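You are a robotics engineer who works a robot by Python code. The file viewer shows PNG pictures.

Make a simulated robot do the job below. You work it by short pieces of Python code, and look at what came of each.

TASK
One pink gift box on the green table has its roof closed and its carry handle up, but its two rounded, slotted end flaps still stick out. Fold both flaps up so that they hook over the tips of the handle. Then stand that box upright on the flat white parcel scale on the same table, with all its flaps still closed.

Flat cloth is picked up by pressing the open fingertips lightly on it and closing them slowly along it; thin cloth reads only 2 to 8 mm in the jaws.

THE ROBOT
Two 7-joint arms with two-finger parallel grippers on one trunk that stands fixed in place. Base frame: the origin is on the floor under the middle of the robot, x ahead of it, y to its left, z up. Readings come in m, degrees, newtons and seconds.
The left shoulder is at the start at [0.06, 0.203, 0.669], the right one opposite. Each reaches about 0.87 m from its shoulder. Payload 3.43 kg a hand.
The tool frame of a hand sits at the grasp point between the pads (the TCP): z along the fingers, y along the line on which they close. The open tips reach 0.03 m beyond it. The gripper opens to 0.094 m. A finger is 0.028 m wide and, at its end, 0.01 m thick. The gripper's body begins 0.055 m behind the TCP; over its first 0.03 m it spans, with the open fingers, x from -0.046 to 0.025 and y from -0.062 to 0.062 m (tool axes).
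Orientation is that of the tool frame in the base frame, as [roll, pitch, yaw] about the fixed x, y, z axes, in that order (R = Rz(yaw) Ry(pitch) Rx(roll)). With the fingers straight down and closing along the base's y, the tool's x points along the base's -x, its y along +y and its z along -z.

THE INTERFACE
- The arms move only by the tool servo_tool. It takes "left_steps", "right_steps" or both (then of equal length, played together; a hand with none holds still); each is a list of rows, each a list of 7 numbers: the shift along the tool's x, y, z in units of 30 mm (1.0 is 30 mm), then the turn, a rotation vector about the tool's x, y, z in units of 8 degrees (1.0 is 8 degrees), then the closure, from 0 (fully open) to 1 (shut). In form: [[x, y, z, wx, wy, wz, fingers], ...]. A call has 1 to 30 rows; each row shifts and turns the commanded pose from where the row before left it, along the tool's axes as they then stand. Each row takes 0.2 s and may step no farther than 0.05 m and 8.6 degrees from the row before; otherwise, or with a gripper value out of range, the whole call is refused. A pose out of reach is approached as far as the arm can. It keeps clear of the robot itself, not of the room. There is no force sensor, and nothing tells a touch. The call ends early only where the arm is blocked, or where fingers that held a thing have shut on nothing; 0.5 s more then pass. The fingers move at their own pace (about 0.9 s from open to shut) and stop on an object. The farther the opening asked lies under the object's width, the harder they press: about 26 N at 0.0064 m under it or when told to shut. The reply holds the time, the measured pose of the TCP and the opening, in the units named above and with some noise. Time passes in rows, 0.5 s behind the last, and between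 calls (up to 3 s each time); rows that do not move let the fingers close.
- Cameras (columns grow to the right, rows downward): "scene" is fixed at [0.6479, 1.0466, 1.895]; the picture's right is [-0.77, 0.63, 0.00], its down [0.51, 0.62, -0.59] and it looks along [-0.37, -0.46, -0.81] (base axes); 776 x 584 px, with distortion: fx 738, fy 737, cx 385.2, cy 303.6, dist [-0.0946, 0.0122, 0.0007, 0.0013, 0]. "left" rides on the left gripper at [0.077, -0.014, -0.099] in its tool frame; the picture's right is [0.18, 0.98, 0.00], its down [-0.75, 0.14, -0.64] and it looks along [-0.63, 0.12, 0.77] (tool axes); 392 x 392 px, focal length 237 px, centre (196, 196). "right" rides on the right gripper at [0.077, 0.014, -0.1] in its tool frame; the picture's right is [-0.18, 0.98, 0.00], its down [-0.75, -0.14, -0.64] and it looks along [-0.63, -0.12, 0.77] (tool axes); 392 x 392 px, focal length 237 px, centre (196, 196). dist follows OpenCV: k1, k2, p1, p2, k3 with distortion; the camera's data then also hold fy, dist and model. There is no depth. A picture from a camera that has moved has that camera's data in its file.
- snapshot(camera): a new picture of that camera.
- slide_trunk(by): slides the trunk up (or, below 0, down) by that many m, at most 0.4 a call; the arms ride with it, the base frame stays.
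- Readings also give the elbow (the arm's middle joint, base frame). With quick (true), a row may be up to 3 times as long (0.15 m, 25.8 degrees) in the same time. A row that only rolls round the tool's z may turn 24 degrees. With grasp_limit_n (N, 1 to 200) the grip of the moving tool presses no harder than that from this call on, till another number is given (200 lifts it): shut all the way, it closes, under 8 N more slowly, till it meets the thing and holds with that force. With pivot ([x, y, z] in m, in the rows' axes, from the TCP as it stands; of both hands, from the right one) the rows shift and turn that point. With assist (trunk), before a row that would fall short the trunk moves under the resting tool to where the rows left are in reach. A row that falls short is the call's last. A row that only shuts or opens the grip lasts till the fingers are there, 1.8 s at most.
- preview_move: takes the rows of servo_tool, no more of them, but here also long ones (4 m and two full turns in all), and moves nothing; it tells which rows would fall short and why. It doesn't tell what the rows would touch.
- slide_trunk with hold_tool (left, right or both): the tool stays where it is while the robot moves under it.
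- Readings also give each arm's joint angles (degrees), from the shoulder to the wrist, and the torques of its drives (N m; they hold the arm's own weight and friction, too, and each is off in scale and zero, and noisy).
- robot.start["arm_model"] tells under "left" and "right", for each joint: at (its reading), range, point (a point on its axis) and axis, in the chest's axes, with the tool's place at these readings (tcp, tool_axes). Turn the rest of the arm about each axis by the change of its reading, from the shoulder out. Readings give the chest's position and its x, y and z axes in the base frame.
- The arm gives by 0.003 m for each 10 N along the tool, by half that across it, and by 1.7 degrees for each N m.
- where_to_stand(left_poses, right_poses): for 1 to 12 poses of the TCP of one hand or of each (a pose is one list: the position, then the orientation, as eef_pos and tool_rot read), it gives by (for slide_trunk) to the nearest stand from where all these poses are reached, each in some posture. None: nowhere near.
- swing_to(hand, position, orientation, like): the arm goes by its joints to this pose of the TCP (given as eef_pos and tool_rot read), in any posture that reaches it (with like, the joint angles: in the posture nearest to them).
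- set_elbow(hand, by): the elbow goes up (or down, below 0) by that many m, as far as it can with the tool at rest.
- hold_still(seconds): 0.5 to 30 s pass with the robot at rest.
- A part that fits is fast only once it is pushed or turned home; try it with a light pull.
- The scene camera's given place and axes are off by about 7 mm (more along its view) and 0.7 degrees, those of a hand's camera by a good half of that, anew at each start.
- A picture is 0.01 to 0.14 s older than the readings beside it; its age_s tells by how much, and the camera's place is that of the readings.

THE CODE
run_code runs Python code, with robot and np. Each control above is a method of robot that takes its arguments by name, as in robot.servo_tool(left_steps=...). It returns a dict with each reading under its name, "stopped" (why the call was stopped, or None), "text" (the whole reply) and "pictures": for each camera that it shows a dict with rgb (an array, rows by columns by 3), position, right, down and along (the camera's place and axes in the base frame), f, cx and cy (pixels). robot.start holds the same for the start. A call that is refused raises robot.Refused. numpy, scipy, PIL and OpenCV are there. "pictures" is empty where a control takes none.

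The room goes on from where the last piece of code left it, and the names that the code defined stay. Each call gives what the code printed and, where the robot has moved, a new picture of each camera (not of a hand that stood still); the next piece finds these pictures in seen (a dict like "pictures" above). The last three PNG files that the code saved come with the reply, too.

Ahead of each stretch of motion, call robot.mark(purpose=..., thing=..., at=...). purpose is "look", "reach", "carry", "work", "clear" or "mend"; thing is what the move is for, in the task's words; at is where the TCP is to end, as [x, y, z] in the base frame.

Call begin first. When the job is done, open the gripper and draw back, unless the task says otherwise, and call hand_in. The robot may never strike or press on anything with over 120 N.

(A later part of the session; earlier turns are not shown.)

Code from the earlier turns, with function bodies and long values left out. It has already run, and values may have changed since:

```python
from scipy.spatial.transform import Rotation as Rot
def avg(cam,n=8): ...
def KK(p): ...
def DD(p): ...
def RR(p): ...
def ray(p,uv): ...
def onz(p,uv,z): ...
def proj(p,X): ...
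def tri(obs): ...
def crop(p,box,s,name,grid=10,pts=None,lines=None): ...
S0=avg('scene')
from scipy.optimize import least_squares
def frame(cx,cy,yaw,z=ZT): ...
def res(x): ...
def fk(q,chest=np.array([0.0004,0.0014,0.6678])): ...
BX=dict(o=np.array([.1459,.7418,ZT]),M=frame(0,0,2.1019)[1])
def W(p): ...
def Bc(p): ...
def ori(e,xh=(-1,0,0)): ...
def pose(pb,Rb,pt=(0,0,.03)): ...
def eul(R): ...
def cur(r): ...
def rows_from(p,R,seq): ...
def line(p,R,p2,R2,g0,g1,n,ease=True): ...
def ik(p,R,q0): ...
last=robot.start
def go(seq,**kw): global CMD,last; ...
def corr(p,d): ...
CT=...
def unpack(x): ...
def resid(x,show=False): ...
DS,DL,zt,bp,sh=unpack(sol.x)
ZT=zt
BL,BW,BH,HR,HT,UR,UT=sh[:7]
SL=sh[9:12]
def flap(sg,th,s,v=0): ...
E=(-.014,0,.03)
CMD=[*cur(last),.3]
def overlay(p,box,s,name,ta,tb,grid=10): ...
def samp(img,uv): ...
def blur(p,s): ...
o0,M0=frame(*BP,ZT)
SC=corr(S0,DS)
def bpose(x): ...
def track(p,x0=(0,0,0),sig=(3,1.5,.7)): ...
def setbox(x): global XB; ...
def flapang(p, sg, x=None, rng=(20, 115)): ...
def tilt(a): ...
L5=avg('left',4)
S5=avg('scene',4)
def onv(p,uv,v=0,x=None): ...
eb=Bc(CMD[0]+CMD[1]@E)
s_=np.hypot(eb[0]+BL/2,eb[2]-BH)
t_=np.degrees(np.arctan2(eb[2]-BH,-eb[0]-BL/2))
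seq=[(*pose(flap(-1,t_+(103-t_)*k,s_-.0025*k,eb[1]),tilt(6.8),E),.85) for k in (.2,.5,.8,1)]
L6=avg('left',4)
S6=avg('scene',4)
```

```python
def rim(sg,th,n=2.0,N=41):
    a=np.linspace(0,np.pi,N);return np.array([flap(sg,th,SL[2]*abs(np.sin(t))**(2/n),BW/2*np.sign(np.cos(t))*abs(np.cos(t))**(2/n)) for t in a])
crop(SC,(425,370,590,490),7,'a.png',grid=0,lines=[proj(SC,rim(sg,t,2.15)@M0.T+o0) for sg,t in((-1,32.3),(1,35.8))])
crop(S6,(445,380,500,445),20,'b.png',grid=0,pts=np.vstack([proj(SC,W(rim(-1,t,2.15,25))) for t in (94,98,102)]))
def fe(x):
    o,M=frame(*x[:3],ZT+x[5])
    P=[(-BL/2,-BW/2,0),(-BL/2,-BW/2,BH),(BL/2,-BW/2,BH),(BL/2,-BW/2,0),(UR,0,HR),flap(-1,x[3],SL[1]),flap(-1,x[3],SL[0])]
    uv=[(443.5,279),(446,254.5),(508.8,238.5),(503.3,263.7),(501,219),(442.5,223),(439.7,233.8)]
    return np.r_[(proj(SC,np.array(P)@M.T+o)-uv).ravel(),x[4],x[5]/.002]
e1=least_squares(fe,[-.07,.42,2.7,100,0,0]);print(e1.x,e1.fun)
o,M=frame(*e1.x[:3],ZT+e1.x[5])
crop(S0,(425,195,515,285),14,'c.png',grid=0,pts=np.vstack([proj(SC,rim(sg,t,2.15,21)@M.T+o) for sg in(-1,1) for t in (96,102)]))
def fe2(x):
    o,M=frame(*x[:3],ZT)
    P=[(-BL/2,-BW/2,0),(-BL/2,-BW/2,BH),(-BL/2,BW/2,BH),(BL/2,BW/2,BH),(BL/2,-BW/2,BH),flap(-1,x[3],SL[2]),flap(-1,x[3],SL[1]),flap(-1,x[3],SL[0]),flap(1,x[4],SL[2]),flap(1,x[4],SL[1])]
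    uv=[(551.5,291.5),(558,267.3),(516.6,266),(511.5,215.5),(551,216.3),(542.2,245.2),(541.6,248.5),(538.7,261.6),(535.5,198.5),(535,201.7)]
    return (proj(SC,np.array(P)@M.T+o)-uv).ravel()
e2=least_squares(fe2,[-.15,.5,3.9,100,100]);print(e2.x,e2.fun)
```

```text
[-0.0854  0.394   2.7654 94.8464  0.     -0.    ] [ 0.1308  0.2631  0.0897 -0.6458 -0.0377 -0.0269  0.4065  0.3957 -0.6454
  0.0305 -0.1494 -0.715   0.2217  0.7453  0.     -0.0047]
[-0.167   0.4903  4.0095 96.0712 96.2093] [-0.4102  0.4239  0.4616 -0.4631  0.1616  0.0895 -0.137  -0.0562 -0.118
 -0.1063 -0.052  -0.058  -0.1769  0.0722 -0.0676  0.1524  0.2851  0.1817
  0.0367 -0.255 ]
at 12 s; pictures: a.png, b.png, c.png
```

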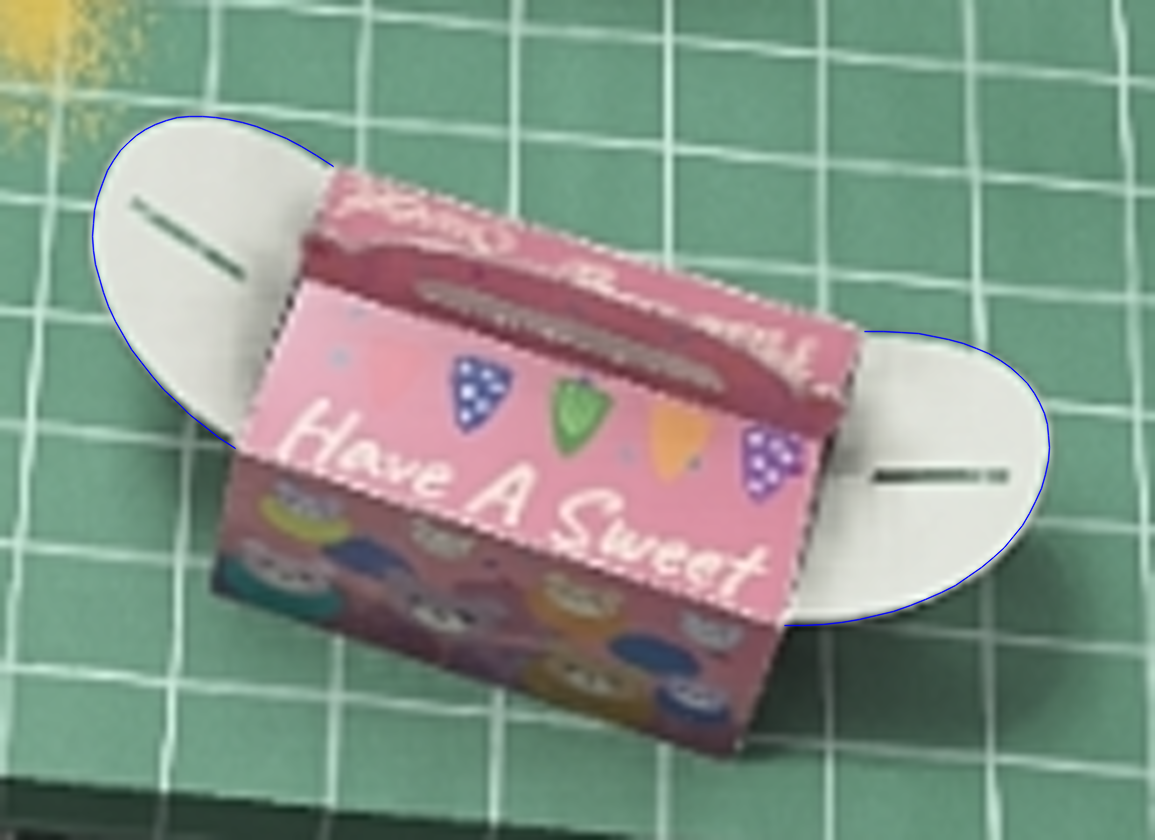

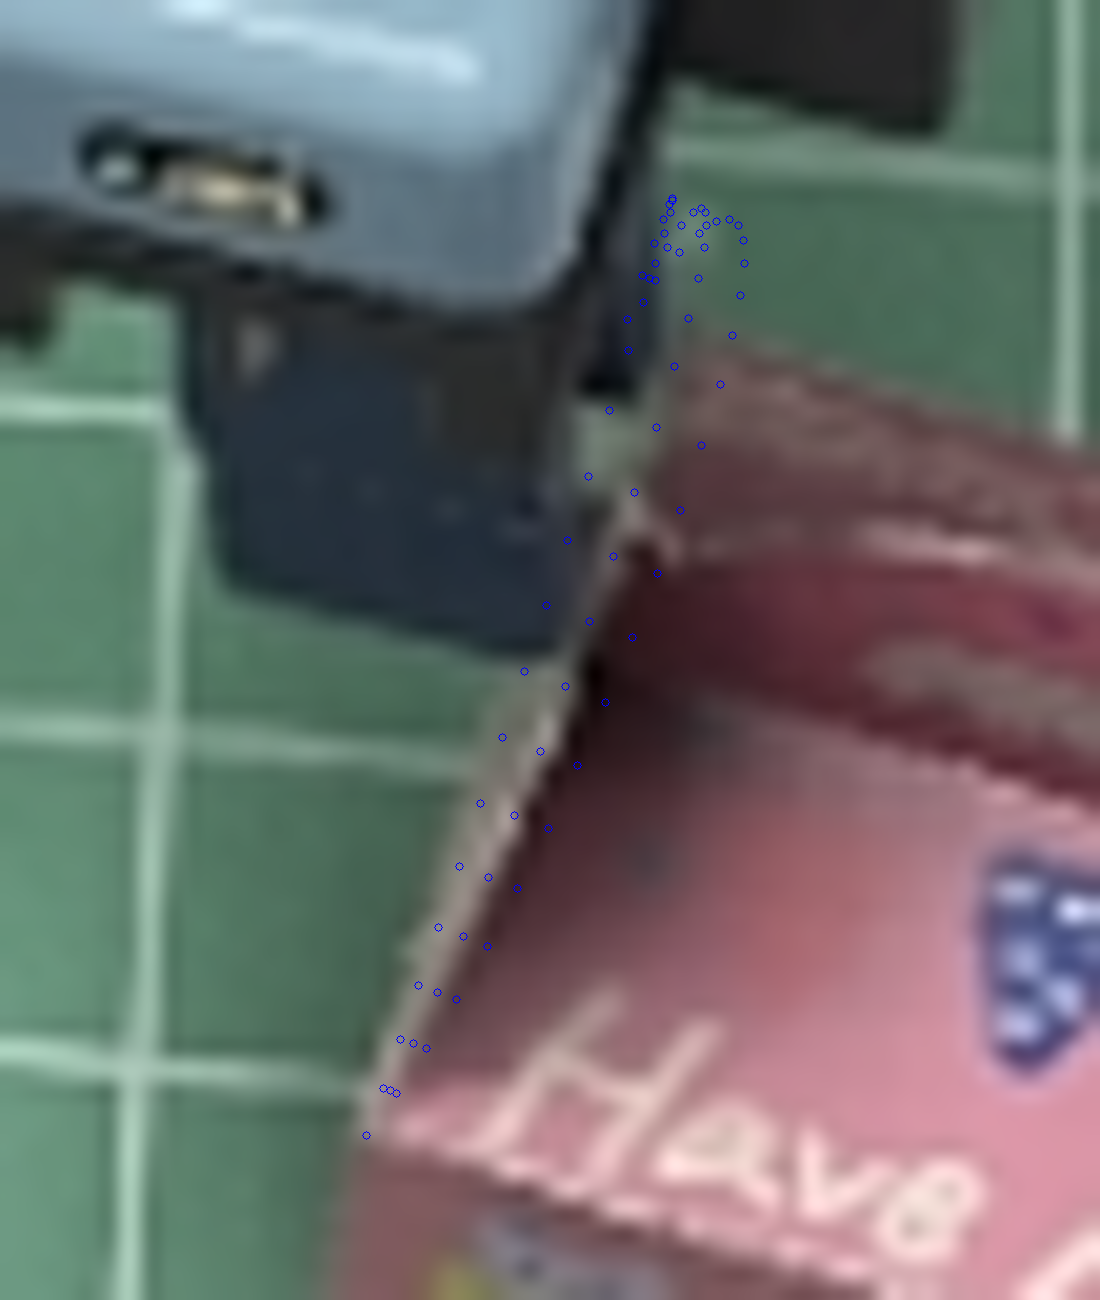

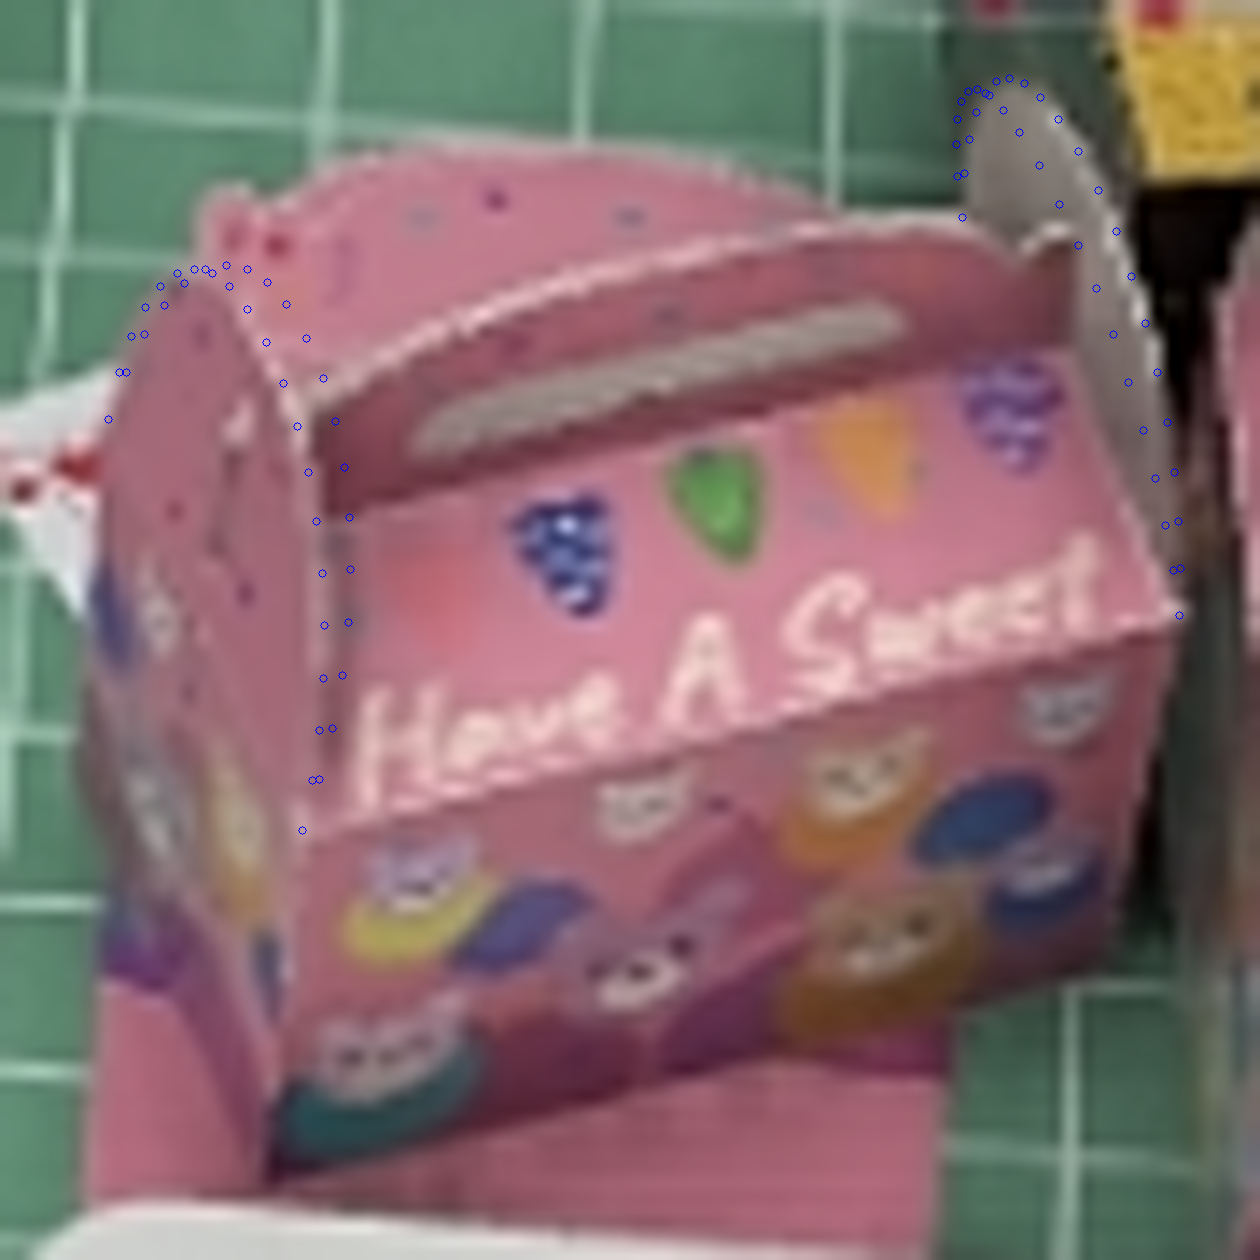

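```python
seq=[(CMD[0]+BX['M']@np.array(d),CMD[1],.85) for d in [(-.003,0,.0005),(-.008,.002,.003),(-.011,.006,.007)]]
robot.mark(purpose='clear',thing='near end flap of the pink gift box',at=seq[-1][0].tolist())
go(seq)
L7=avg('left',4);S7=avg('scene',4)
print(track(S7,XB));setbox(track(S7,XB)[0])
crop(S7,(445,380,500,445),20,'a.png',grid=0,pts=np.vstack([proj(SC,W(rim(-1,t,2.15,25))) for t in (90,94,98)]))
crop(L7,(120,100,255,225),9,'b.png',grid=10)
```

```text
stopped None err [-1.69    0.5917  1.1671] [-0.2335 -0.1995 -0.2773] tip(box) [-0.0842  0.0074  0.1249] w 0.0138
[102.6, 6.2, 49.5, 53.8, -23.2, 101.5, 59.5] [-1.8, -11.45, 1.59, -5.8, -0.17, -0.01, 0.08] [0.0735, 0.3823, 0.9644] [0.0008, 0.0009, 0.6661]
(array([ 0.0078, -0.0008,  0.0158]), np.float64(20.730834748963964))
at 13 s; pictures: scene, left, a.png, b.png
```

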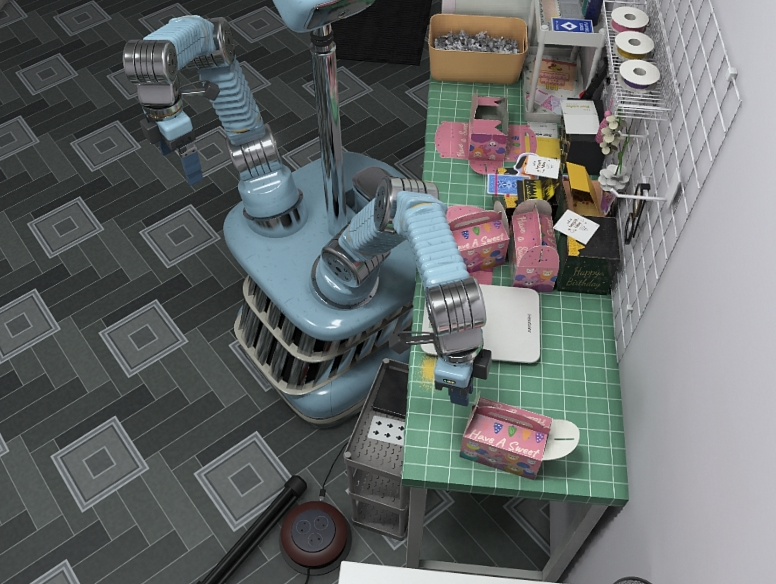

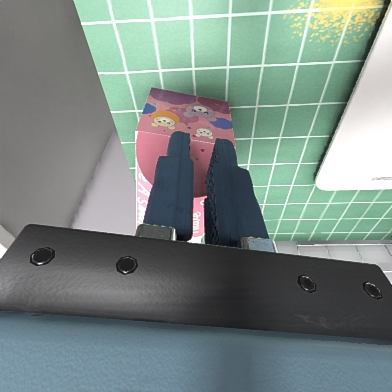

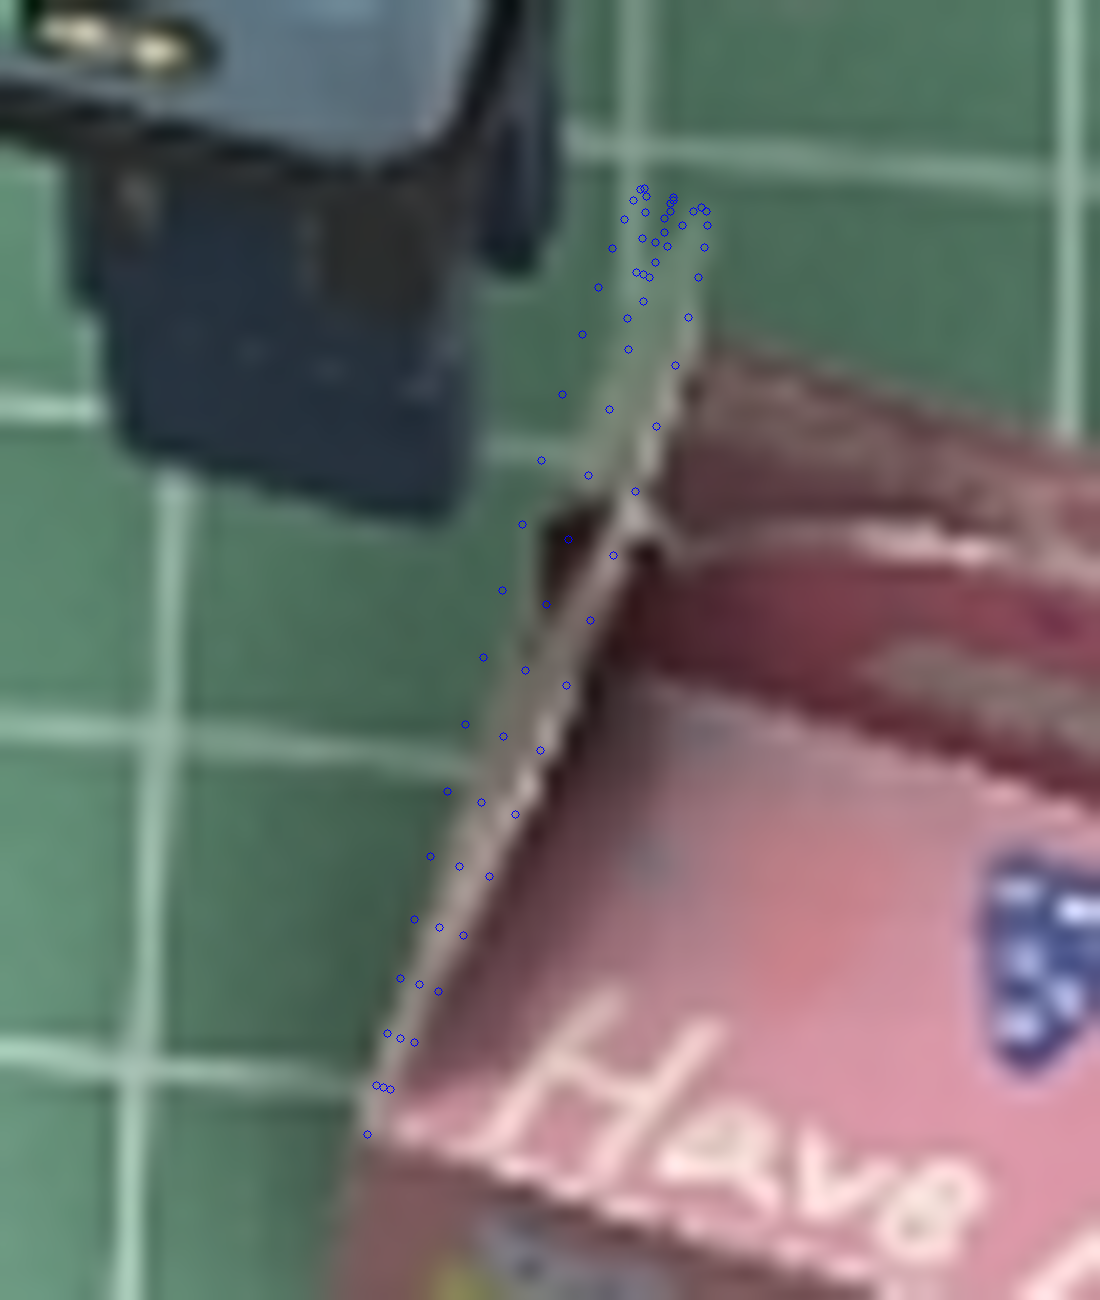

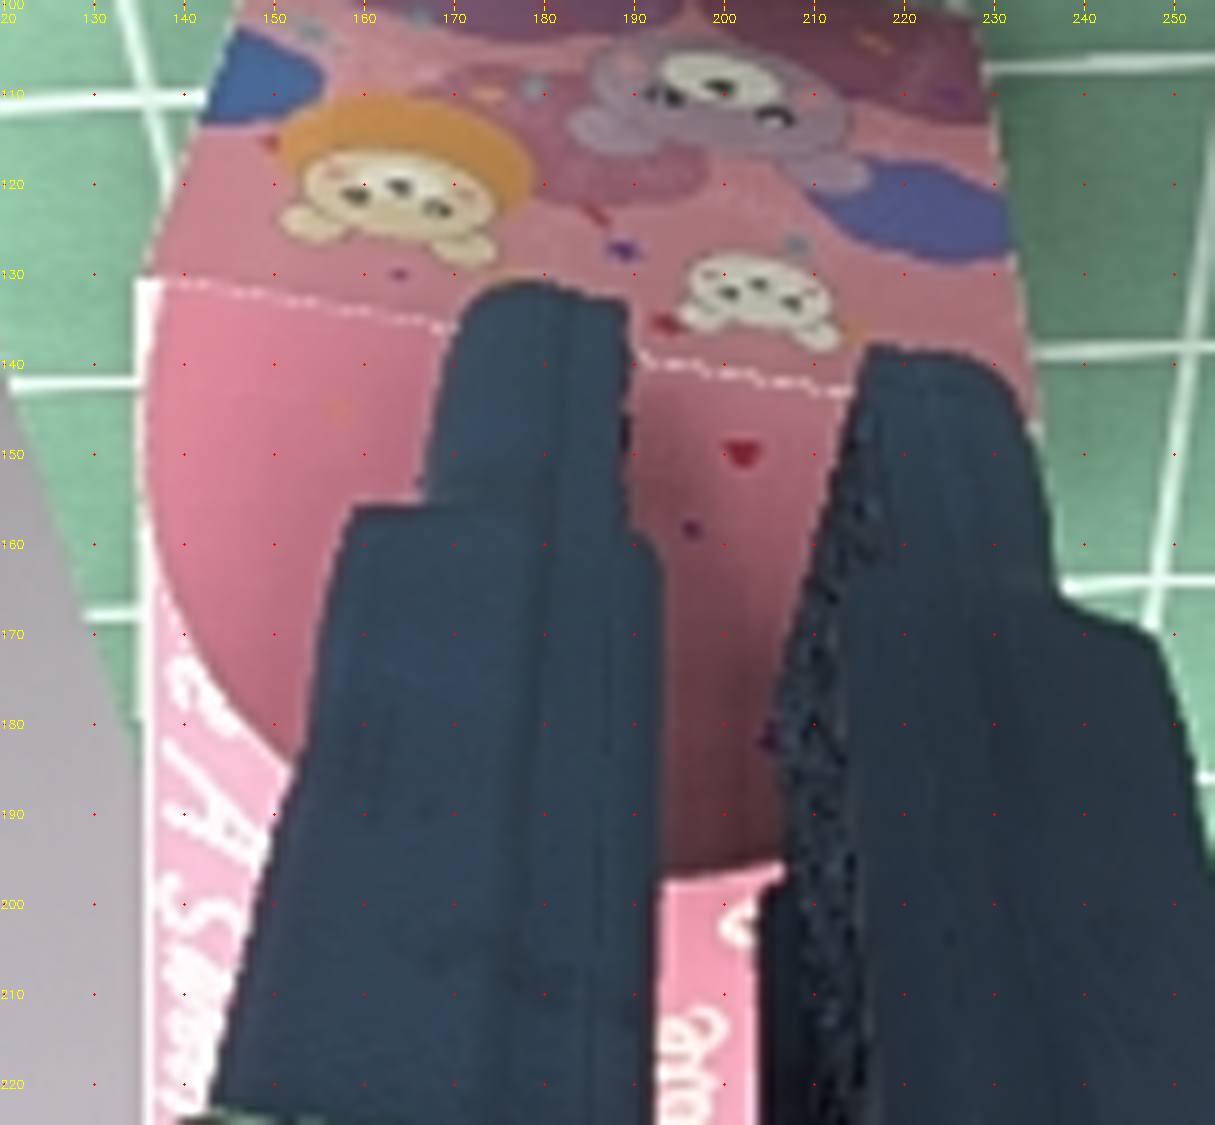

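```python
from scipy.interpolate import CubicSpline
from scipy.spatial.transform import Slerp
wa,wb=onz(SC,(628,499),ZT),onz(SC,(612,294),ZT);wn=np.cross([0,0,1],wa-wb);wn/=np.linalg.norm(wn);print(wa,wb,wn,(wa-BX['o'])@wn)
for uv in [(665,199),(618,360),(741,103),(640,200)]:
    o,d=ray(SC,uv);print('wall thing',uv,o+d*((wa-o)@wn)/(d@wn))
def handboxes(w):
    h=w/2;B=[]
    for s in(-1,1):
        B+=[((-.014,min(s*h,s*(h+.011)),.005),(.014,max(s*h,s*(h+.011)),.03)),((-.014,min(s*h,s*(h+.018)),-.055),(.014,max(s*h,s*(h+.018)),.005))]
    B+=[((-.055,-.062,-.115),(.028,.062,-.055)),((.05,-.035,-.135),(.105,.008,-.085)),((-.05,-.05,-.255),(.05,.05,-.115))]
    return np.array(B)
def cloud(tb):
    P=[rim(-1,98,2.15,60)*1]
    body=[(u,v,z) for u in np.linspace(-BL/2,BL/2,30) for v in(-BW/2,BW/2) for z in np.linspace(0,BH,12)]+[(s*BL/2,v,z) for s in(-1,1) for v in np.linspace(-.04,.04,20) for z in np.linspace(0,BH,12)]
    body+=[(u,s*BW/2*(1-t),BH+(HR-BH)*t) for u in np.linspace(-.063,.063,40) for s in(-1,1) for t in np.linspace(0,1,12)]
    hz=lambda u:np.interp(abs(u),[0,.024,.04,.0477,.0534,.0575,.0638],[.137,.1344,.1303,.1243,.1146,.1216,.1178])
    body+=[(u,0,z) for u in np.linspace(-.0638,.0638,60) for z in np.linspace(HR,hz(u),10)]
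    h=np.array([BL/2,0,BH]);fr=np.vstack([h+(rim(1,tb,2.15,200)-h)*k for k in(1,.96,.92,.86,.8,.7,.6,.5)])
    h=np.array([-BL/2,0,BH]);nr=np.vstack([h+(rim(-1,98,2.15,60)-h)*k for k in(1,.9,.8,.6)])
    return np.vstack([body,nr]),fr
def sd(P,p,R,w):
    Q=(P-p)@R;B=handboxes(w);c=B.mean(1);h=(B[:,1]-B[:,0])/2
    d=np.abs(Q[:,None]-c)-h;D=np.linalg.norm(np.maximum(d,0),axis=2)+np.minimum(d.max(2),0)
    i=np.unravel_index(D.argmin(),D.shape);return D[i],i[0],Q[i[0]]
def wallc(p,R,w):
    C=np.array([(b[i,0],b[j,1],b[k,2]) for b in handboxes(w) for i in(0,1) for j in(0,1) for k in(0,1)])@R.T+p
    return ((wa-C)@wn).min(),C[:,2].min()-ZT
xh=(-np.cos(np.radians(22)),0,-np.sin(np.radians(22)))
RB0=ori((-.2,.86,.47),xh);RB1=ori((.0,.88,.47),xh)
print(RB0)
KP=np.array([.014,-.0105,.018])
vc=.019;sc=SL[2]*(1-(vc/(BW/2))**2.15)**(1/2.15);print(sc)
def farpose(t,ds=0):
    k=np.clip((t-45)/45,0,1);R=Slerp([0,1],Rot.from_matrix([RB0,RB1]))(k).as_matrix()
    return pose(flap(1,t,sc+ds,vc),R,KP)
q=np.array(last['left_joint angles'])
pe,Re=farpose(20,.002)
tip0=Bc(CMD[0]+CMD[1]@[0,0,.03]);tipe=Bc(pe+Re@[0,0,.03]);print(tip0,tipe)
def curve(pts,R0,R1,g0,g1,n,rw=(0,1),gw=(0,1)):
    pts=np.array(pts);d=np.r_[0,np.cumsum(np.linalg.norm(np.diff(pts,axis=0),axis=1))];cs=CubicSpline(d/d[-1],pts,bc_type='natural')
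    w=np.ones(n);w[[0,-1]]=.35;w[[1,-2]]=.7;T=np.cumsum(w)/w.sum();sl=Slerp([0,1],Rot.from_matrix([R0,R1]));out=[]
    for t in T:
        R=sl(np.clip((t-rw[0])/(rw[1]-rw[0]),0,1)).as_matrix();out.append((W(cs(t))-R@[0,0,.03],R,float(g0+(g1-g0)*np.clip((t-gw[0])/(gw[1]-gw[0]),0,1))))
    return out
seqT=curve([tip0,(-.076,.05,.135),(-.02,.078,.132),(.06,.08,.115),(.115,.055,.095),tipe],CMD[1],Re,.85,1,16,rw=(0,.85),gw=(0,.15))
bd,fr=cloud(35)
for p,R,g in seqT:
    q,e=ik(p,R,q);w=.094*(1-g)
    print(Bc(p+R@[0,0,.03]),'body %.3f flap %.3f'%(sd(W(bd),p,R,.014)[0],sd(W(fr),p,R,w)[0]),np.array(wallc(p,R,w)),q.round(),round(e,1),fk(q)[2][3])
for t in (35,45,55,65,75,85,92,98):
    p,R=farpose(t);bd,fr=cloud(t);d,i,Q=sd(W(fr),p,R,0);q,e=ik(p,R,q)
    print(t,'body %.4f flap %.4f'%(sd(W(bd),p,R,0)[0],d),fr[i],Q,np.array(wallc(p,R,0)),q.round(),fk(q)[2][3],fk(q)[2][5])
print(robot.preview_move(left_steps=rows_from(CMD[0],CMD[1],seqT+[(*farpose(t),1) for t in range(30,101,10)]))['text'])
```

```text
[0.0582 0.9481 0.719 ] [-0.2466  0.6467  0.719 ] [-0.703   0.7112  0.    ] 0.21245478837959408
wall thing (665, 199) [-0.2036  0.6893  1.0529]
wall thing (618, 360) [-0.1349  0.7572  0.7222]
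wall thing (741, 103) [-0.1287  0.7633  1.3292]
wall thing (640, 200) [-0.2784  0.6153  0.9419]
[[-0.9254  0.3221  0.2   ]
 [-0.0081  0.5106 -0.8598]
 [-0.379  -0.7972 -0.4699]]
0.05029594822613586
[-0.0858  0.0061  0.1237] [0.1333 0.0142 0.089 ]
[-0.0853  0.0138  0.126 ] body 0.012 flap 0.145 [0.2347 0.1237] [106.   2.  47.  58. -17.  97.  56.] 0.0 [0.0739 0.3631 0.9749]
[-0.0837  0.0288  0.1302] body 0.012 flap 0.144 [0.229  0.1269] [110.  -4.  39.  64.  -7.  91.  49.] 0.0 [0.0804 0.3306 0.9894]
[-0.0774  0.0478  0.1346] body 0.016 flap 0.141 [0.2175 0.1304] [111. -11.  29.  71.   4.  85.  39.] 0.0 [0.0871 0.299  0.9997]
[-0.0636  0.0619  0.136 ] body 0.026 flap 0.131 [0.1996 0.1307] [110. -13.  22.  75.  11.  80.  31.] 0.0 [0.0882 0.2837 1.0036]
[-0.0439  0.0715  0.1349] body 0.032 flap 0.116 [0.1769 0.1284] [110. -14.  16.  78.  18.  76.  24.] 0.0 [0.0853 0.2803 1.0046]
[-0.0218  0.0776  0.1323] body 0.043 flap 0.099 [0.1525 0.1246] [110. -13.  11.  80.  24.  73.  17.] 0.0 [0.0805 0.284  1.0041]
[-0.0002  0.0813  0.129 ] body 0.059 flap 0.085 [0.1291 0.1202] [110. -12.   6.  81.  31.  70.  10.] 0.0 [0.0749 0.2912 1.0026]
[0.0205 0.0829 0.1252] body 0.059 flap 0.072 [0.1068 0.1154] [110. -10.   3.  82.  38.  68.   2.] 0.0 [0.0689 0.3011 1.0001]
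[0.0409 0.0823 0.1205] body 0.055 flap 0.061 [0.0853 0.1096] [110.  -8.   0.  82.  46.  67.  -5.] 0.0 [0.0624 0.3136 0.9962]
[0.0614 0.0798 0.1146] body 0.050 flap 0.050 [0.0641 0.1028] [110.  -5.  -2.  82.  53.  66. -12.] 0.0 [0.0552 0.3289 0.9907]
[0.082  0.0749 0.1074] body 0.041 flap 0.038 [0.0433 0.0948] [111.  -1.  -3.  82.  61.  66. -18.] 0.0 [0.0469 0.3467 0.983 ]
[0.1009 0.0667 0.1004] body 0.037 flap 0.026 [0.0248 0.0869] [112.   3.  -3.  81.  68.  66. -24.] 0.0 [0.0384 0.3648 0.9735]
[0.1159 0.0539 0.0947] body 0.039 flap 0.016 [0.0113 0.0746] [112.   6.  -2.  79.  74.  66. -29.] 0.0 [0.031  0.3813 0.9636]
[0.1259 0.036  0.0912] body 0.046 flap 0.013 [0.0056 0.0711] [110.   8.  -2.  76.  73.  64. -27.] 0.0 [0.0284 0.3934 0.9557]
[0.131  0.0216 0.0897] body 0.049 flap 0.011 [0.0039 0.0696] [109.  10.  -1.  74.  72.  63. -25.] 0.0 [0.0279 0.401  0.9504]
[0.1333 0.0142 0.089 ] body 0.049 flap 0.007 [0.0033 0.0689] [108.  11.  -1.  72.  71.  62. -24.] 0.0 [0.0278 0.4049 0.9477]
35 body 0.0458 flap -0.0001 [0.1069 0.0184 0.1089] [ 0.0136 -0.0109  0.0185] [0.0111 0.0799] [108.   9.  -1.  73.  70.  62. -23.] [0.031  0.3974 0.9533] [-0.0687  0.6993  0.9295]
45 body 0.0403 flap -0.0000 [0.101  0.0189 0.1155] [ 0.014  -0.0106  0.0181] [0.0166 0.0866] [108.   8.  -1.  74.  70.  62. -23.] [0.0332 0.3921 0.9571] [-0.0657  0.6945  0.9362]
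55 body 0.0332 flap -0.0000 [0.0943 0.0189 0.1211] [ 0.014  -0.0106  0.0181] [0.0173 0.0921] [108.   8.  -1.  72.  70.  66. -21.] [0.0318 0.3942 0.9555] [-0.0684  0.6967  0.9419]
65 body 0.0255 flap -0.0000 [0.0867 0.0189 0.1255] [ 0.014  -0.0106  0.0181] [0.0165 0.0963] [109.   9.  -1.  70.  69.  69. -21.] [0.0306 0.396  0.9542] [-0.0703  0.6984  0.9461]
75 body 0.0181 flap -0.0000 [0.0784 0.0189 0.1285] [ 0.014  -0.0106  0.018 ] [0.0127 0.099 ] [109.   9.  -1.  69.  69.  72. -20.] [0.0297 0.3973 0.9532] [-0.0715  0.6997  0.9488]
85 body 0.0123 flap -0.0000 [0.0698 0.0189 0.13  ] [ 0.014  -0.0106  0.018 ] [0.0096 0.1002] [109.   9.  -0.  69.  69.  74. -20.] [0.029  0.3985 0.9523] [-0.0722  0.7009  0.9498]
92 body 0.0102 flap -0.0002 [0.0638 0.0108 0.126 ] [ 0.0138 -0.0107  0.0272] [0.0099 0.1001] [109.   9.  -0.  69.  69.  76. -20.] [0.0295 0.3975 0.9531] [-0.0714  0.7     0.9496]
98 body 0.0088 flap -0.0005 [0.059  0.0113 0.1254] [ 0.0135 -0.0102  0.0268] [0.015  0.0997] [109.   8.  -0.  71.  69.  75. -21.] [0.0316 0.3929 0.9564] [-0.0686  0.6956  0.9492]
every row is in reach
at 13 s; pictures: scene
```

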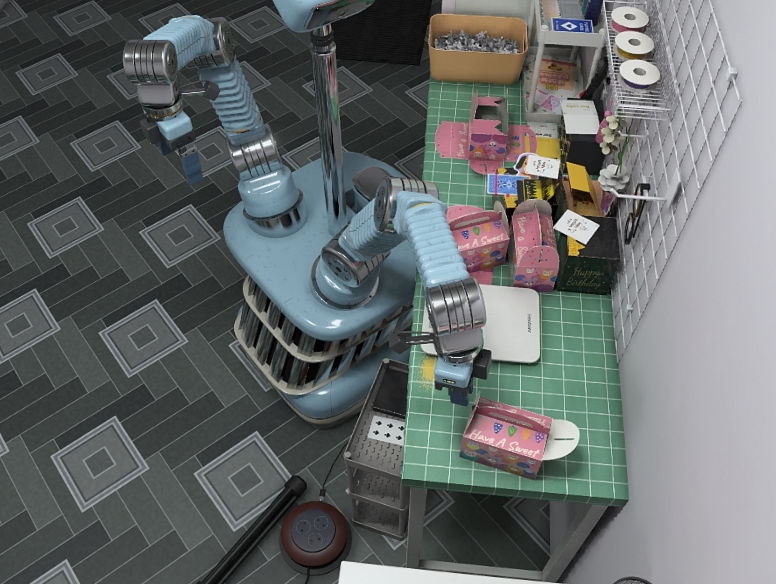

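```python
RB0=ori((-.34,.84,.42),xh);RB1=ori((-.13,.88,.46),xh)
vc=.019
q=np.array(last['left_joint angles'])
pe,Re=farpose(19,.001);tipe=Bc(pe+Re@[0,0,.03])
seqT=curve([tip0,(-.076,.047,.133),(-.02,.068,.13),(.06,.07,.112),(.113,.05,.091),tipe],CMD[1],Re,.85,1,15,rw=(0,.9),gw=(0,.15))
bd,fr=cloud(35)
for p,R,g in seqT:
    q,e=ik(p,R,q);w=.094*(1-g)
    print(Bc(p+R@[0,0,.03]),'body %.3f flap %.3f'%(sd(W(bd),p,R,.014)[0],sd(W(fr),p,R,w)[0]),np.array(wallc(p,R,w)),q.round(),round(e,1),fk(q)[2][3])
for t in (35,45,55,65,75,85,92,98):
    p,R=farpose(t);bd,fr=cloud(t);d,i,Q=sd(W(fr),p,R,0);q,e=ik(p,R,q)
    print(t,'body %.4f flap %.4f'%(sd(W(bd),p,R,0)[0],d),fr[i],Q,np.array(wallc(p,R,0)),q.round(),fk(q)[2][3],fk(q)[2][5])
rw=np.array(rows_from(CMD[0],CMD[1],seqT));print(np.linalg.norm(rw[:,3:6],axis=1).max()*8)
print(robot.preview_move(left_steps=rows_from(CMD[0],CMD[1],seqT+[(*farpose(t),1) for t in range(30,101,10)]))['text'])
```

```text
[-0.0852  0.0142  0.1258] body 0.012 flap 0.144 [0.235  0.1234] [107.   2.  47.  59. -17.  97.  56.] 0.0 [0.0742 0.3615 0.9757]
[-0.0832  0.0297  0.1295] body 0.012 flap 0.144 [0.2297 0.1261] [110.  -5.  39.  65.  -7.  90.  49.] 0.0 [0.0815 0.3269 0.9908]
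[-0.0752  0.048   0.1332] body 0.015 flap 0.139 [0.218  0.1286] [110. -11.  29.  73.   3.  83.  40.] 0.0 [0.0882 0.2945 1.0008]
[-0.0584  0.0594  0.1337] body 0.022 flap 0.125 [0.1991 0.1278] [110. -14.  22.  77.  10.  77.  33.] 0.0 [0.0889 0.2806 1.0043]
[-0.0361  0.0656  0.1319] body 0.026 flap 0.107 [0.1758 0.1247] [109. -14.  16.  80.  16.  72.  26.] 0.0 [0.0859 0.2782 1.0051]
[-0.0127  0.0689  0.129 ] body 0.041 flap 0.089 [0.152  0.1206] [109. -14.  12.  82.  22.  67.  19.] 0.0 [0.0813 0.2811 1.0047]
[0.0092 0.0709 0.1256] body 0.051 flap 0.073 [0.1297 0.116 ] [108. -13.   7.  84.  29.  63.  12.] 0.0 [0.0763 0.286  1.0038]
[0.0301 0.0717 0.1212] body 0.048 flap 0.060 [0.1085 0.1104] [107. -11.   4.  85.  37.  59.   5.] 0.0 [0.071  0.2932 1.0022]
[0.0506 0.0709 0.1153] body 0.043 flap 0.048 [0.0879 0.1035] [107.  -9.   0.  87.  45.  57.  -4.] 0.0 [0.0654 0.3033 0.9995]
[0.0714 0.0684 0.1075] body 0.035 flap 0.035 [0.0672 0.0946] [107.  -7.  -2.  88.  55.  55. -13.] 0.0 [0.0594 0.3171 0.9951]
[0.0918 0.0631 0.0988] body 0.028 flap 0.020 [0.0476 0.0852] [107.  -4.  -3.  89.  64.  54. -22.] 0.0 [0.053  0.3339 0.9887]
[0.1095 0.0531 0.092 ] body 0.032 flap 0.011 [0.0313 0.0735] [107.  -0.  -4.  88.  74.  54. -30.] 0.0 [0.0468 0.3513 0.9808]
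[0.1229 0.0372 0.0893] body 0.041 flap 0.012 [0.0209 0.0635] [107.   3.  -3.  87.  79.  53. -35.] 0.0 [0.0422 0.3667 0.9728]
[0.1303 0.0235 0.0892] body 0.045 flap 0.008 [0.0168 0.0635] [106.   4.  -2.  84.  78.  52. -33.] 0.0 [0.0407 0.3758 0.9677]
[0.1337 0.0163 0.0895] body 0.047 flap 0.004 [0.0151 0.0637] [105.   5.  -2.  83.  78.  51. -32.] 0.0 [0.0402 0.3804 0.9649]
35 body 0.0444 flap -0.0001 [0.1069 0.0184 0.1089] [ 0.0137 -0.0109  0.0186] [0.0222 0.0759] [105.   4.  -2.  83.  76.  51. -30.] [0.0428 0.3724 0.9697] [-0.05    0.6734  0.9195]
45 body 0.0410 flap -0.0000 [0.101  0.0189 0.1155] [ 0.014  -0.0106  0.0181] [0.0277 0.0826] [105.   2.  -2.  83.  76.  51. -29.] [0.0447 0.3667 0.9729] [-0.047   0.6686  0.9262]
55 body 0.0347 flap -0.0000 [0.0943 0.0189 0.1211] [ 0.014  -0.0106  0.0181] [0.0303 0.0889] [105.   3.  -2.  81.  74.  55. -27.] [0.0437 0.3685 0.9719] [-0.0507  0.6707  0.9338]
65 body 0.0271 flap -0.0000 [0.0867 0.0189 0.1255] [ 0.014  -0.0106  0.0181] [0.0339 0.0938] [106.   3.  -3.  80.  73.  58. -25.] [0.0428 0.37   0.971 ] [-0.0535  0.6724  0.94  ]
75 body 0.0196 flap -0.0000 [0.0784 0.0189 0.1285] [ 0.014  -0.0106  0.018 ] [0.0384 0.0973] [106.   3.  -3.  79.  72.  62. -24.] [0.042  0.3715 0.9702] [-0.0557  0.6739  0.9445]
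85 body 0.0133 flap -0.0000 [0.0698 0.0189 0.13  ] [ 0.014  -0.0106  0.018 ] [0.0407 0.0992] [106.   4.  -3.  78.  71.  65. -23.] [0.0413 0.3729 0.9693] [-0.0574  0.6754  0.9472]
92 body 0.0107 flap -0.0000 [0.0636 0.0189 0.1302] [ 0.014  -0.0106  0.018 ] [0.0434 0.0996] [106.   4.  -3.  78.  71.  66. -23.] [0.0415 0.3722 0.9698] [-0.0571  0.6747  0.9479]
98 body 0.0092 flap -0.0000 [0.0584 0.0189 0.1297] [ 0.014  -0.0106  0.018 ] [0.0485 0.0991] [106.   3.  -3.  79.  71.  66. -24.] [0.0432 0.3676 0.9724] [-0.0543  0.6702  0.9475]
5.32711725809795
every row is in reach
at 13 s; pictures: scene
```

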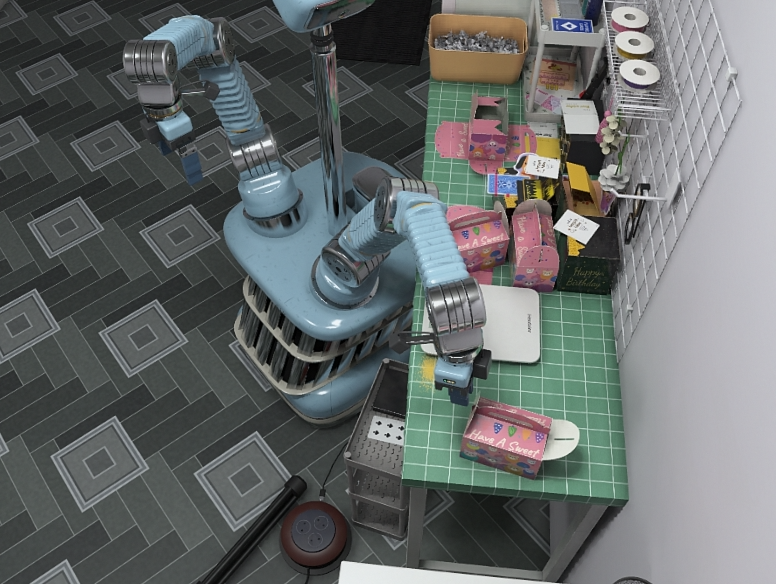

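```python
tipm=np.array([.098,.062,.09])
seqT=curve([tip0,(-.076,.047,.133),(-.02,.068,.129),(.05,.072,.108),tipm],CMD[1],Re,.85,1,13,rw=(0,1),gw=(0,.15))
bd,fr=cloud(35)
cl=np.array([(sd(W(bd),p,R,.014)[0],sd(W(fr),p,R,0)[0],*wallc(p,R,0)) for p,R,g in seqT]);print(cl.min(0))
assert cl.min()>.009
robot.mark(purpose='reach',thing='far end flap of the pink gift box',at=seqT[-1][0].tolist())
go(seqT)
L8=avg('left',4);S8=avg('scene',4);r8=last
print(track(S8,XB))
def handlines(r,w):
    p,R=cur(r);return [np.array([(-.014,-.011-w/2,.03),(.014,-.011-w/2,.03),(.014,.011+w/2,.03),(-.014,.011+w/2,.03),(-.014,-.011-w/2,.03)])@R.T+p]
crop(S8,(440,300,640,490),6,'a.png',grid=0,lines=[proj(SC,l) for l in handlines(last,0)])
LC=corr(L8,DL)
crop(L8,(0,0,392,260),3,'b.png',grid=0,lines=[proj(LC,W(rim(1,35,2.15)))],pts=proj(LC,W([(BL/2,BW/2,0),(BL/2,BW/2,BH),(UT,0,HT),(UR,0,HR)])))
```

```text
[0.0117 0.0164 0.0396 0.0643]
stopped None err [-1.7443  1.0157 -0.1384] [-0.2425  0.3279 -0.0879] tip(box) [0.0997 0.063  0.0897] w 0.0
[95.7, -2.2, -16.9, 93.6, 80.0, 55.7, -37.3] [-0.08, -12.48, -0.54, -6.32, 0.63, 0.11, 0.1] [0.0503, 0.3412, 0.984] [0.0005, 0.0008, 0.666]
(array([ 0.0077, -0.0008,  0.0163]), np.float64(19.319075591633208))
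at 17 s; pictures: scene, left, a.png, b.png
```

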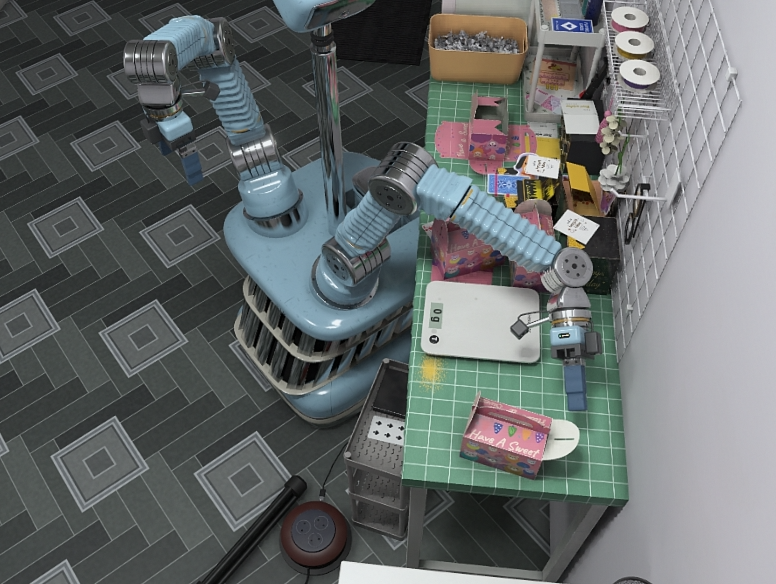

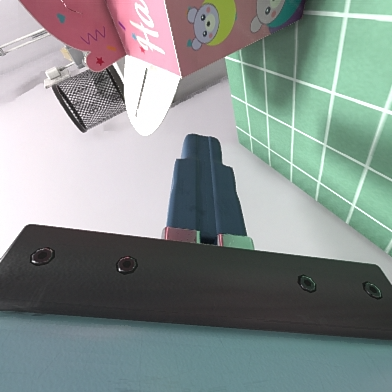

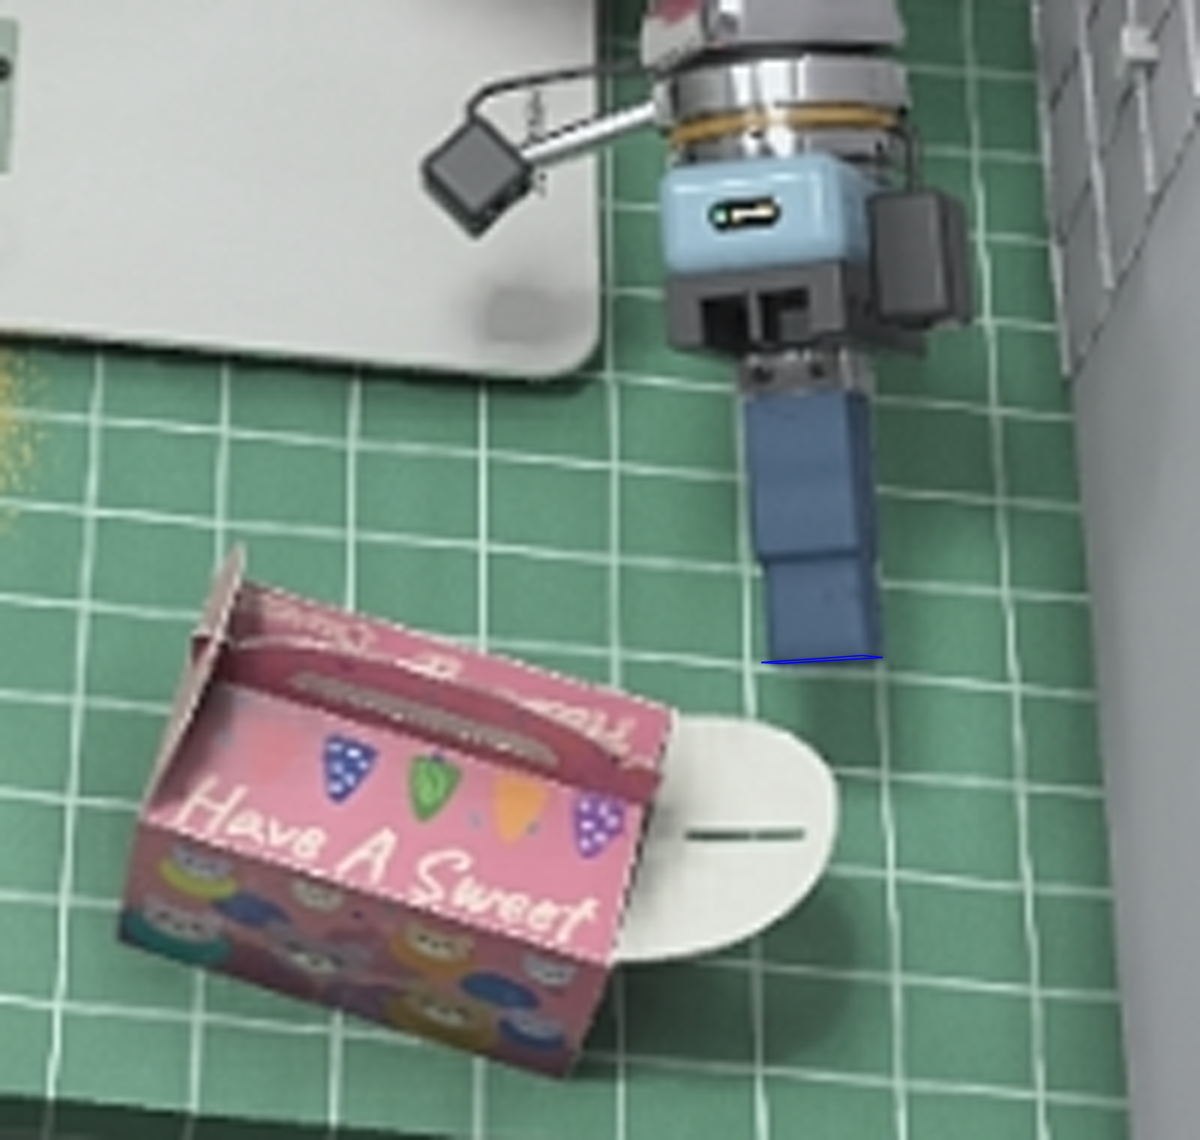

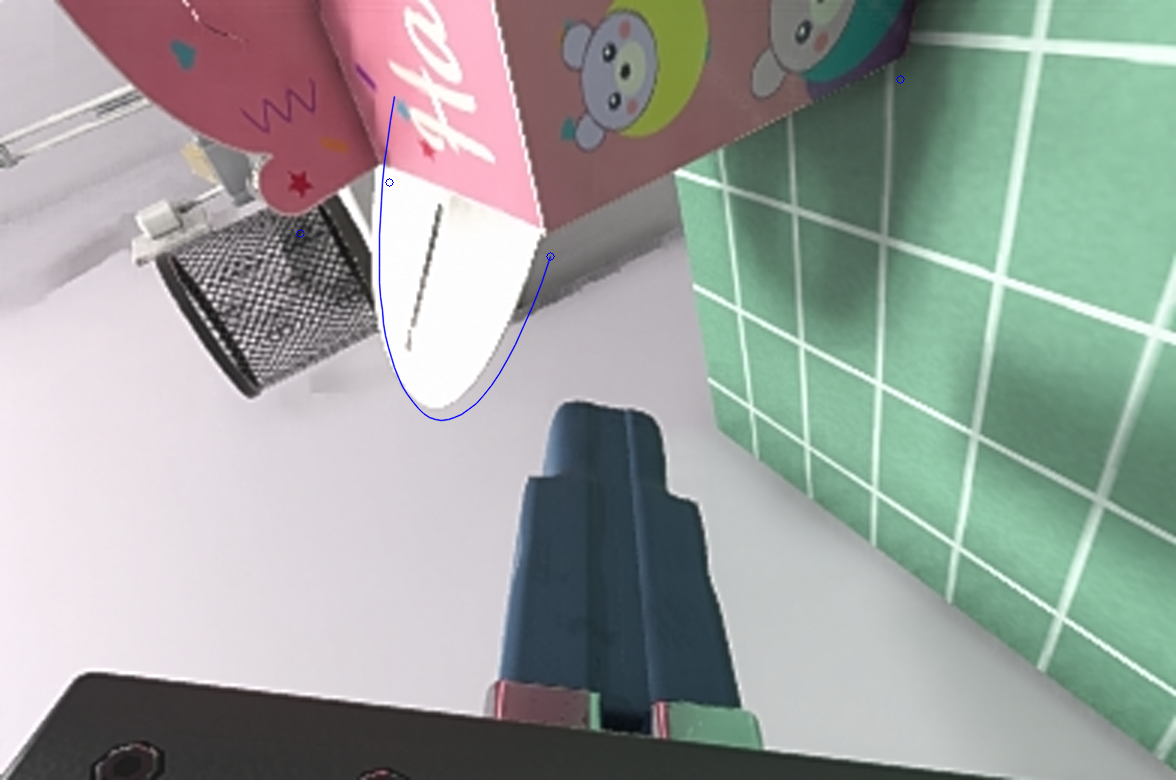

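```python
P8=[(BL/2,BW/2,BH),(BL/2,BW/2,0),(UR,0,HR),flap(1,35,SL[0]),flap(1,35,SL[1])]
U8=(np.array([(543,232),(892,60),(381,164),(441,205),(408,350)])-1)/3
f8=least_squares(lambda d:np.r_[(proj(LC,W(np.array(P8)+d))-U8).ravel(),d/.003],np.zeros(3),x_scale=.001);print(f8.x,f8.fun)
# camera-derived TCP against commanded TCP
Rc=RR(L8).T@RR(CT);pc=L8['position']-Rc@CT['position'];print((pc-CMD[0])@BX['M'],(cur(last)[0]-CMD[0])@BX['M'])
OFF=BX['M']@(f8.x*.7)-((pc+cur(last)[0])/2-CMD[0]);print('OFF',OFF@BX['M'])
assert np.linalg.norm(OFF)<.007
def fp(t,ds=0):
    p,R=farpose(t,ds);return p+OFF,R,1.
def kp(pb): 
    p,R=pose(pb,RB0,KP);return p+OFF,R,1.
k0=Bc(CMD[0]-OFF+CMD[1]@KP);print(k0)
seq=[kp(k0+(.004,-.004,-.002)),kp((.094,.045,.094)),kp((.105,.029,.093)),kp((.111,.021,.097))]
bd,fr=cloud(35);cl=np.array([(sd(W(bd),p-OFF,R,0)[0],sd(W(fr),p-OFF,R,0)[0],*wallc(p,R,0)) for p,R,g in seq]);print(cl)
assert cl.min()>.003
seq+=[fp(t,d) for t,d in((29,0),(37,0),(45,0),(53,0),(61,-.0003),(68,-.0007),(72,-.001))]
robot.mark(purpose='work',thing='far end flap of the pink gift box',at=seq[-1][0].tolist())
go(seq)
L9=avg('left',4);S9=avg('scene',4)
xb=track(S9,XB);print(xb,track(S9,(*XB,0)),flapang(S9,1,xb[0]))
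crop(S9,(440,340,620,490),7,'a.png',grid=0)
crop(L9,(60,20,330,240),4,'b.png',grid=0)
```

```text
[-0.0022 -0.0035 -0.0007] [-0.2432  0.6552  0.1875 -0.4614  0.1651 -0.5599 -0.1253  0.986   0.159
 -0.4169 -0.731  -1.1664 -0.2295]
[-0.0008  0.0006 -0.0006] [ 0.0018  0.0009 -0.0001]
OFF [-0.002  -0.0032 -0.0001]
[0.0802 0.0679 0.0972]
[[0.0286 0.0171 0.0366 0.0623]
 [0.0323 0.0094 0.0313 0.0611]
 [0.0394 0.0063 0.0242 0.0601]
 [0.0454 0.0044 0.0201 0.0641]]
stopped None err [-1.3844 -0.7458 -0.5078] [-0.1   -0.273 -0.017] tip(box) [0.0977 0.0125 0.1178] w 0.0
[92.9, 3.0, -16.2, 79.5, 73.4, 61.2, -24.7] [0.51, -13.17, -0.76, -6.78, 0.78, 0.03, 0.08] [0.047, 0.3692, 0.9695] [0.0005, 0.0009, 0.666]
(array([-0.0085, -0.0031,  0.0074]), np.float64(17.79743454862305)) (array([-0.0087, -0.0032,  0.0086,  0.0025]), np.float64(17.798706786489426)) (np.float64(98.81605370300697), np.float64(46.0))
at 20 s; pictures: scene, left, a.png, b.png
```

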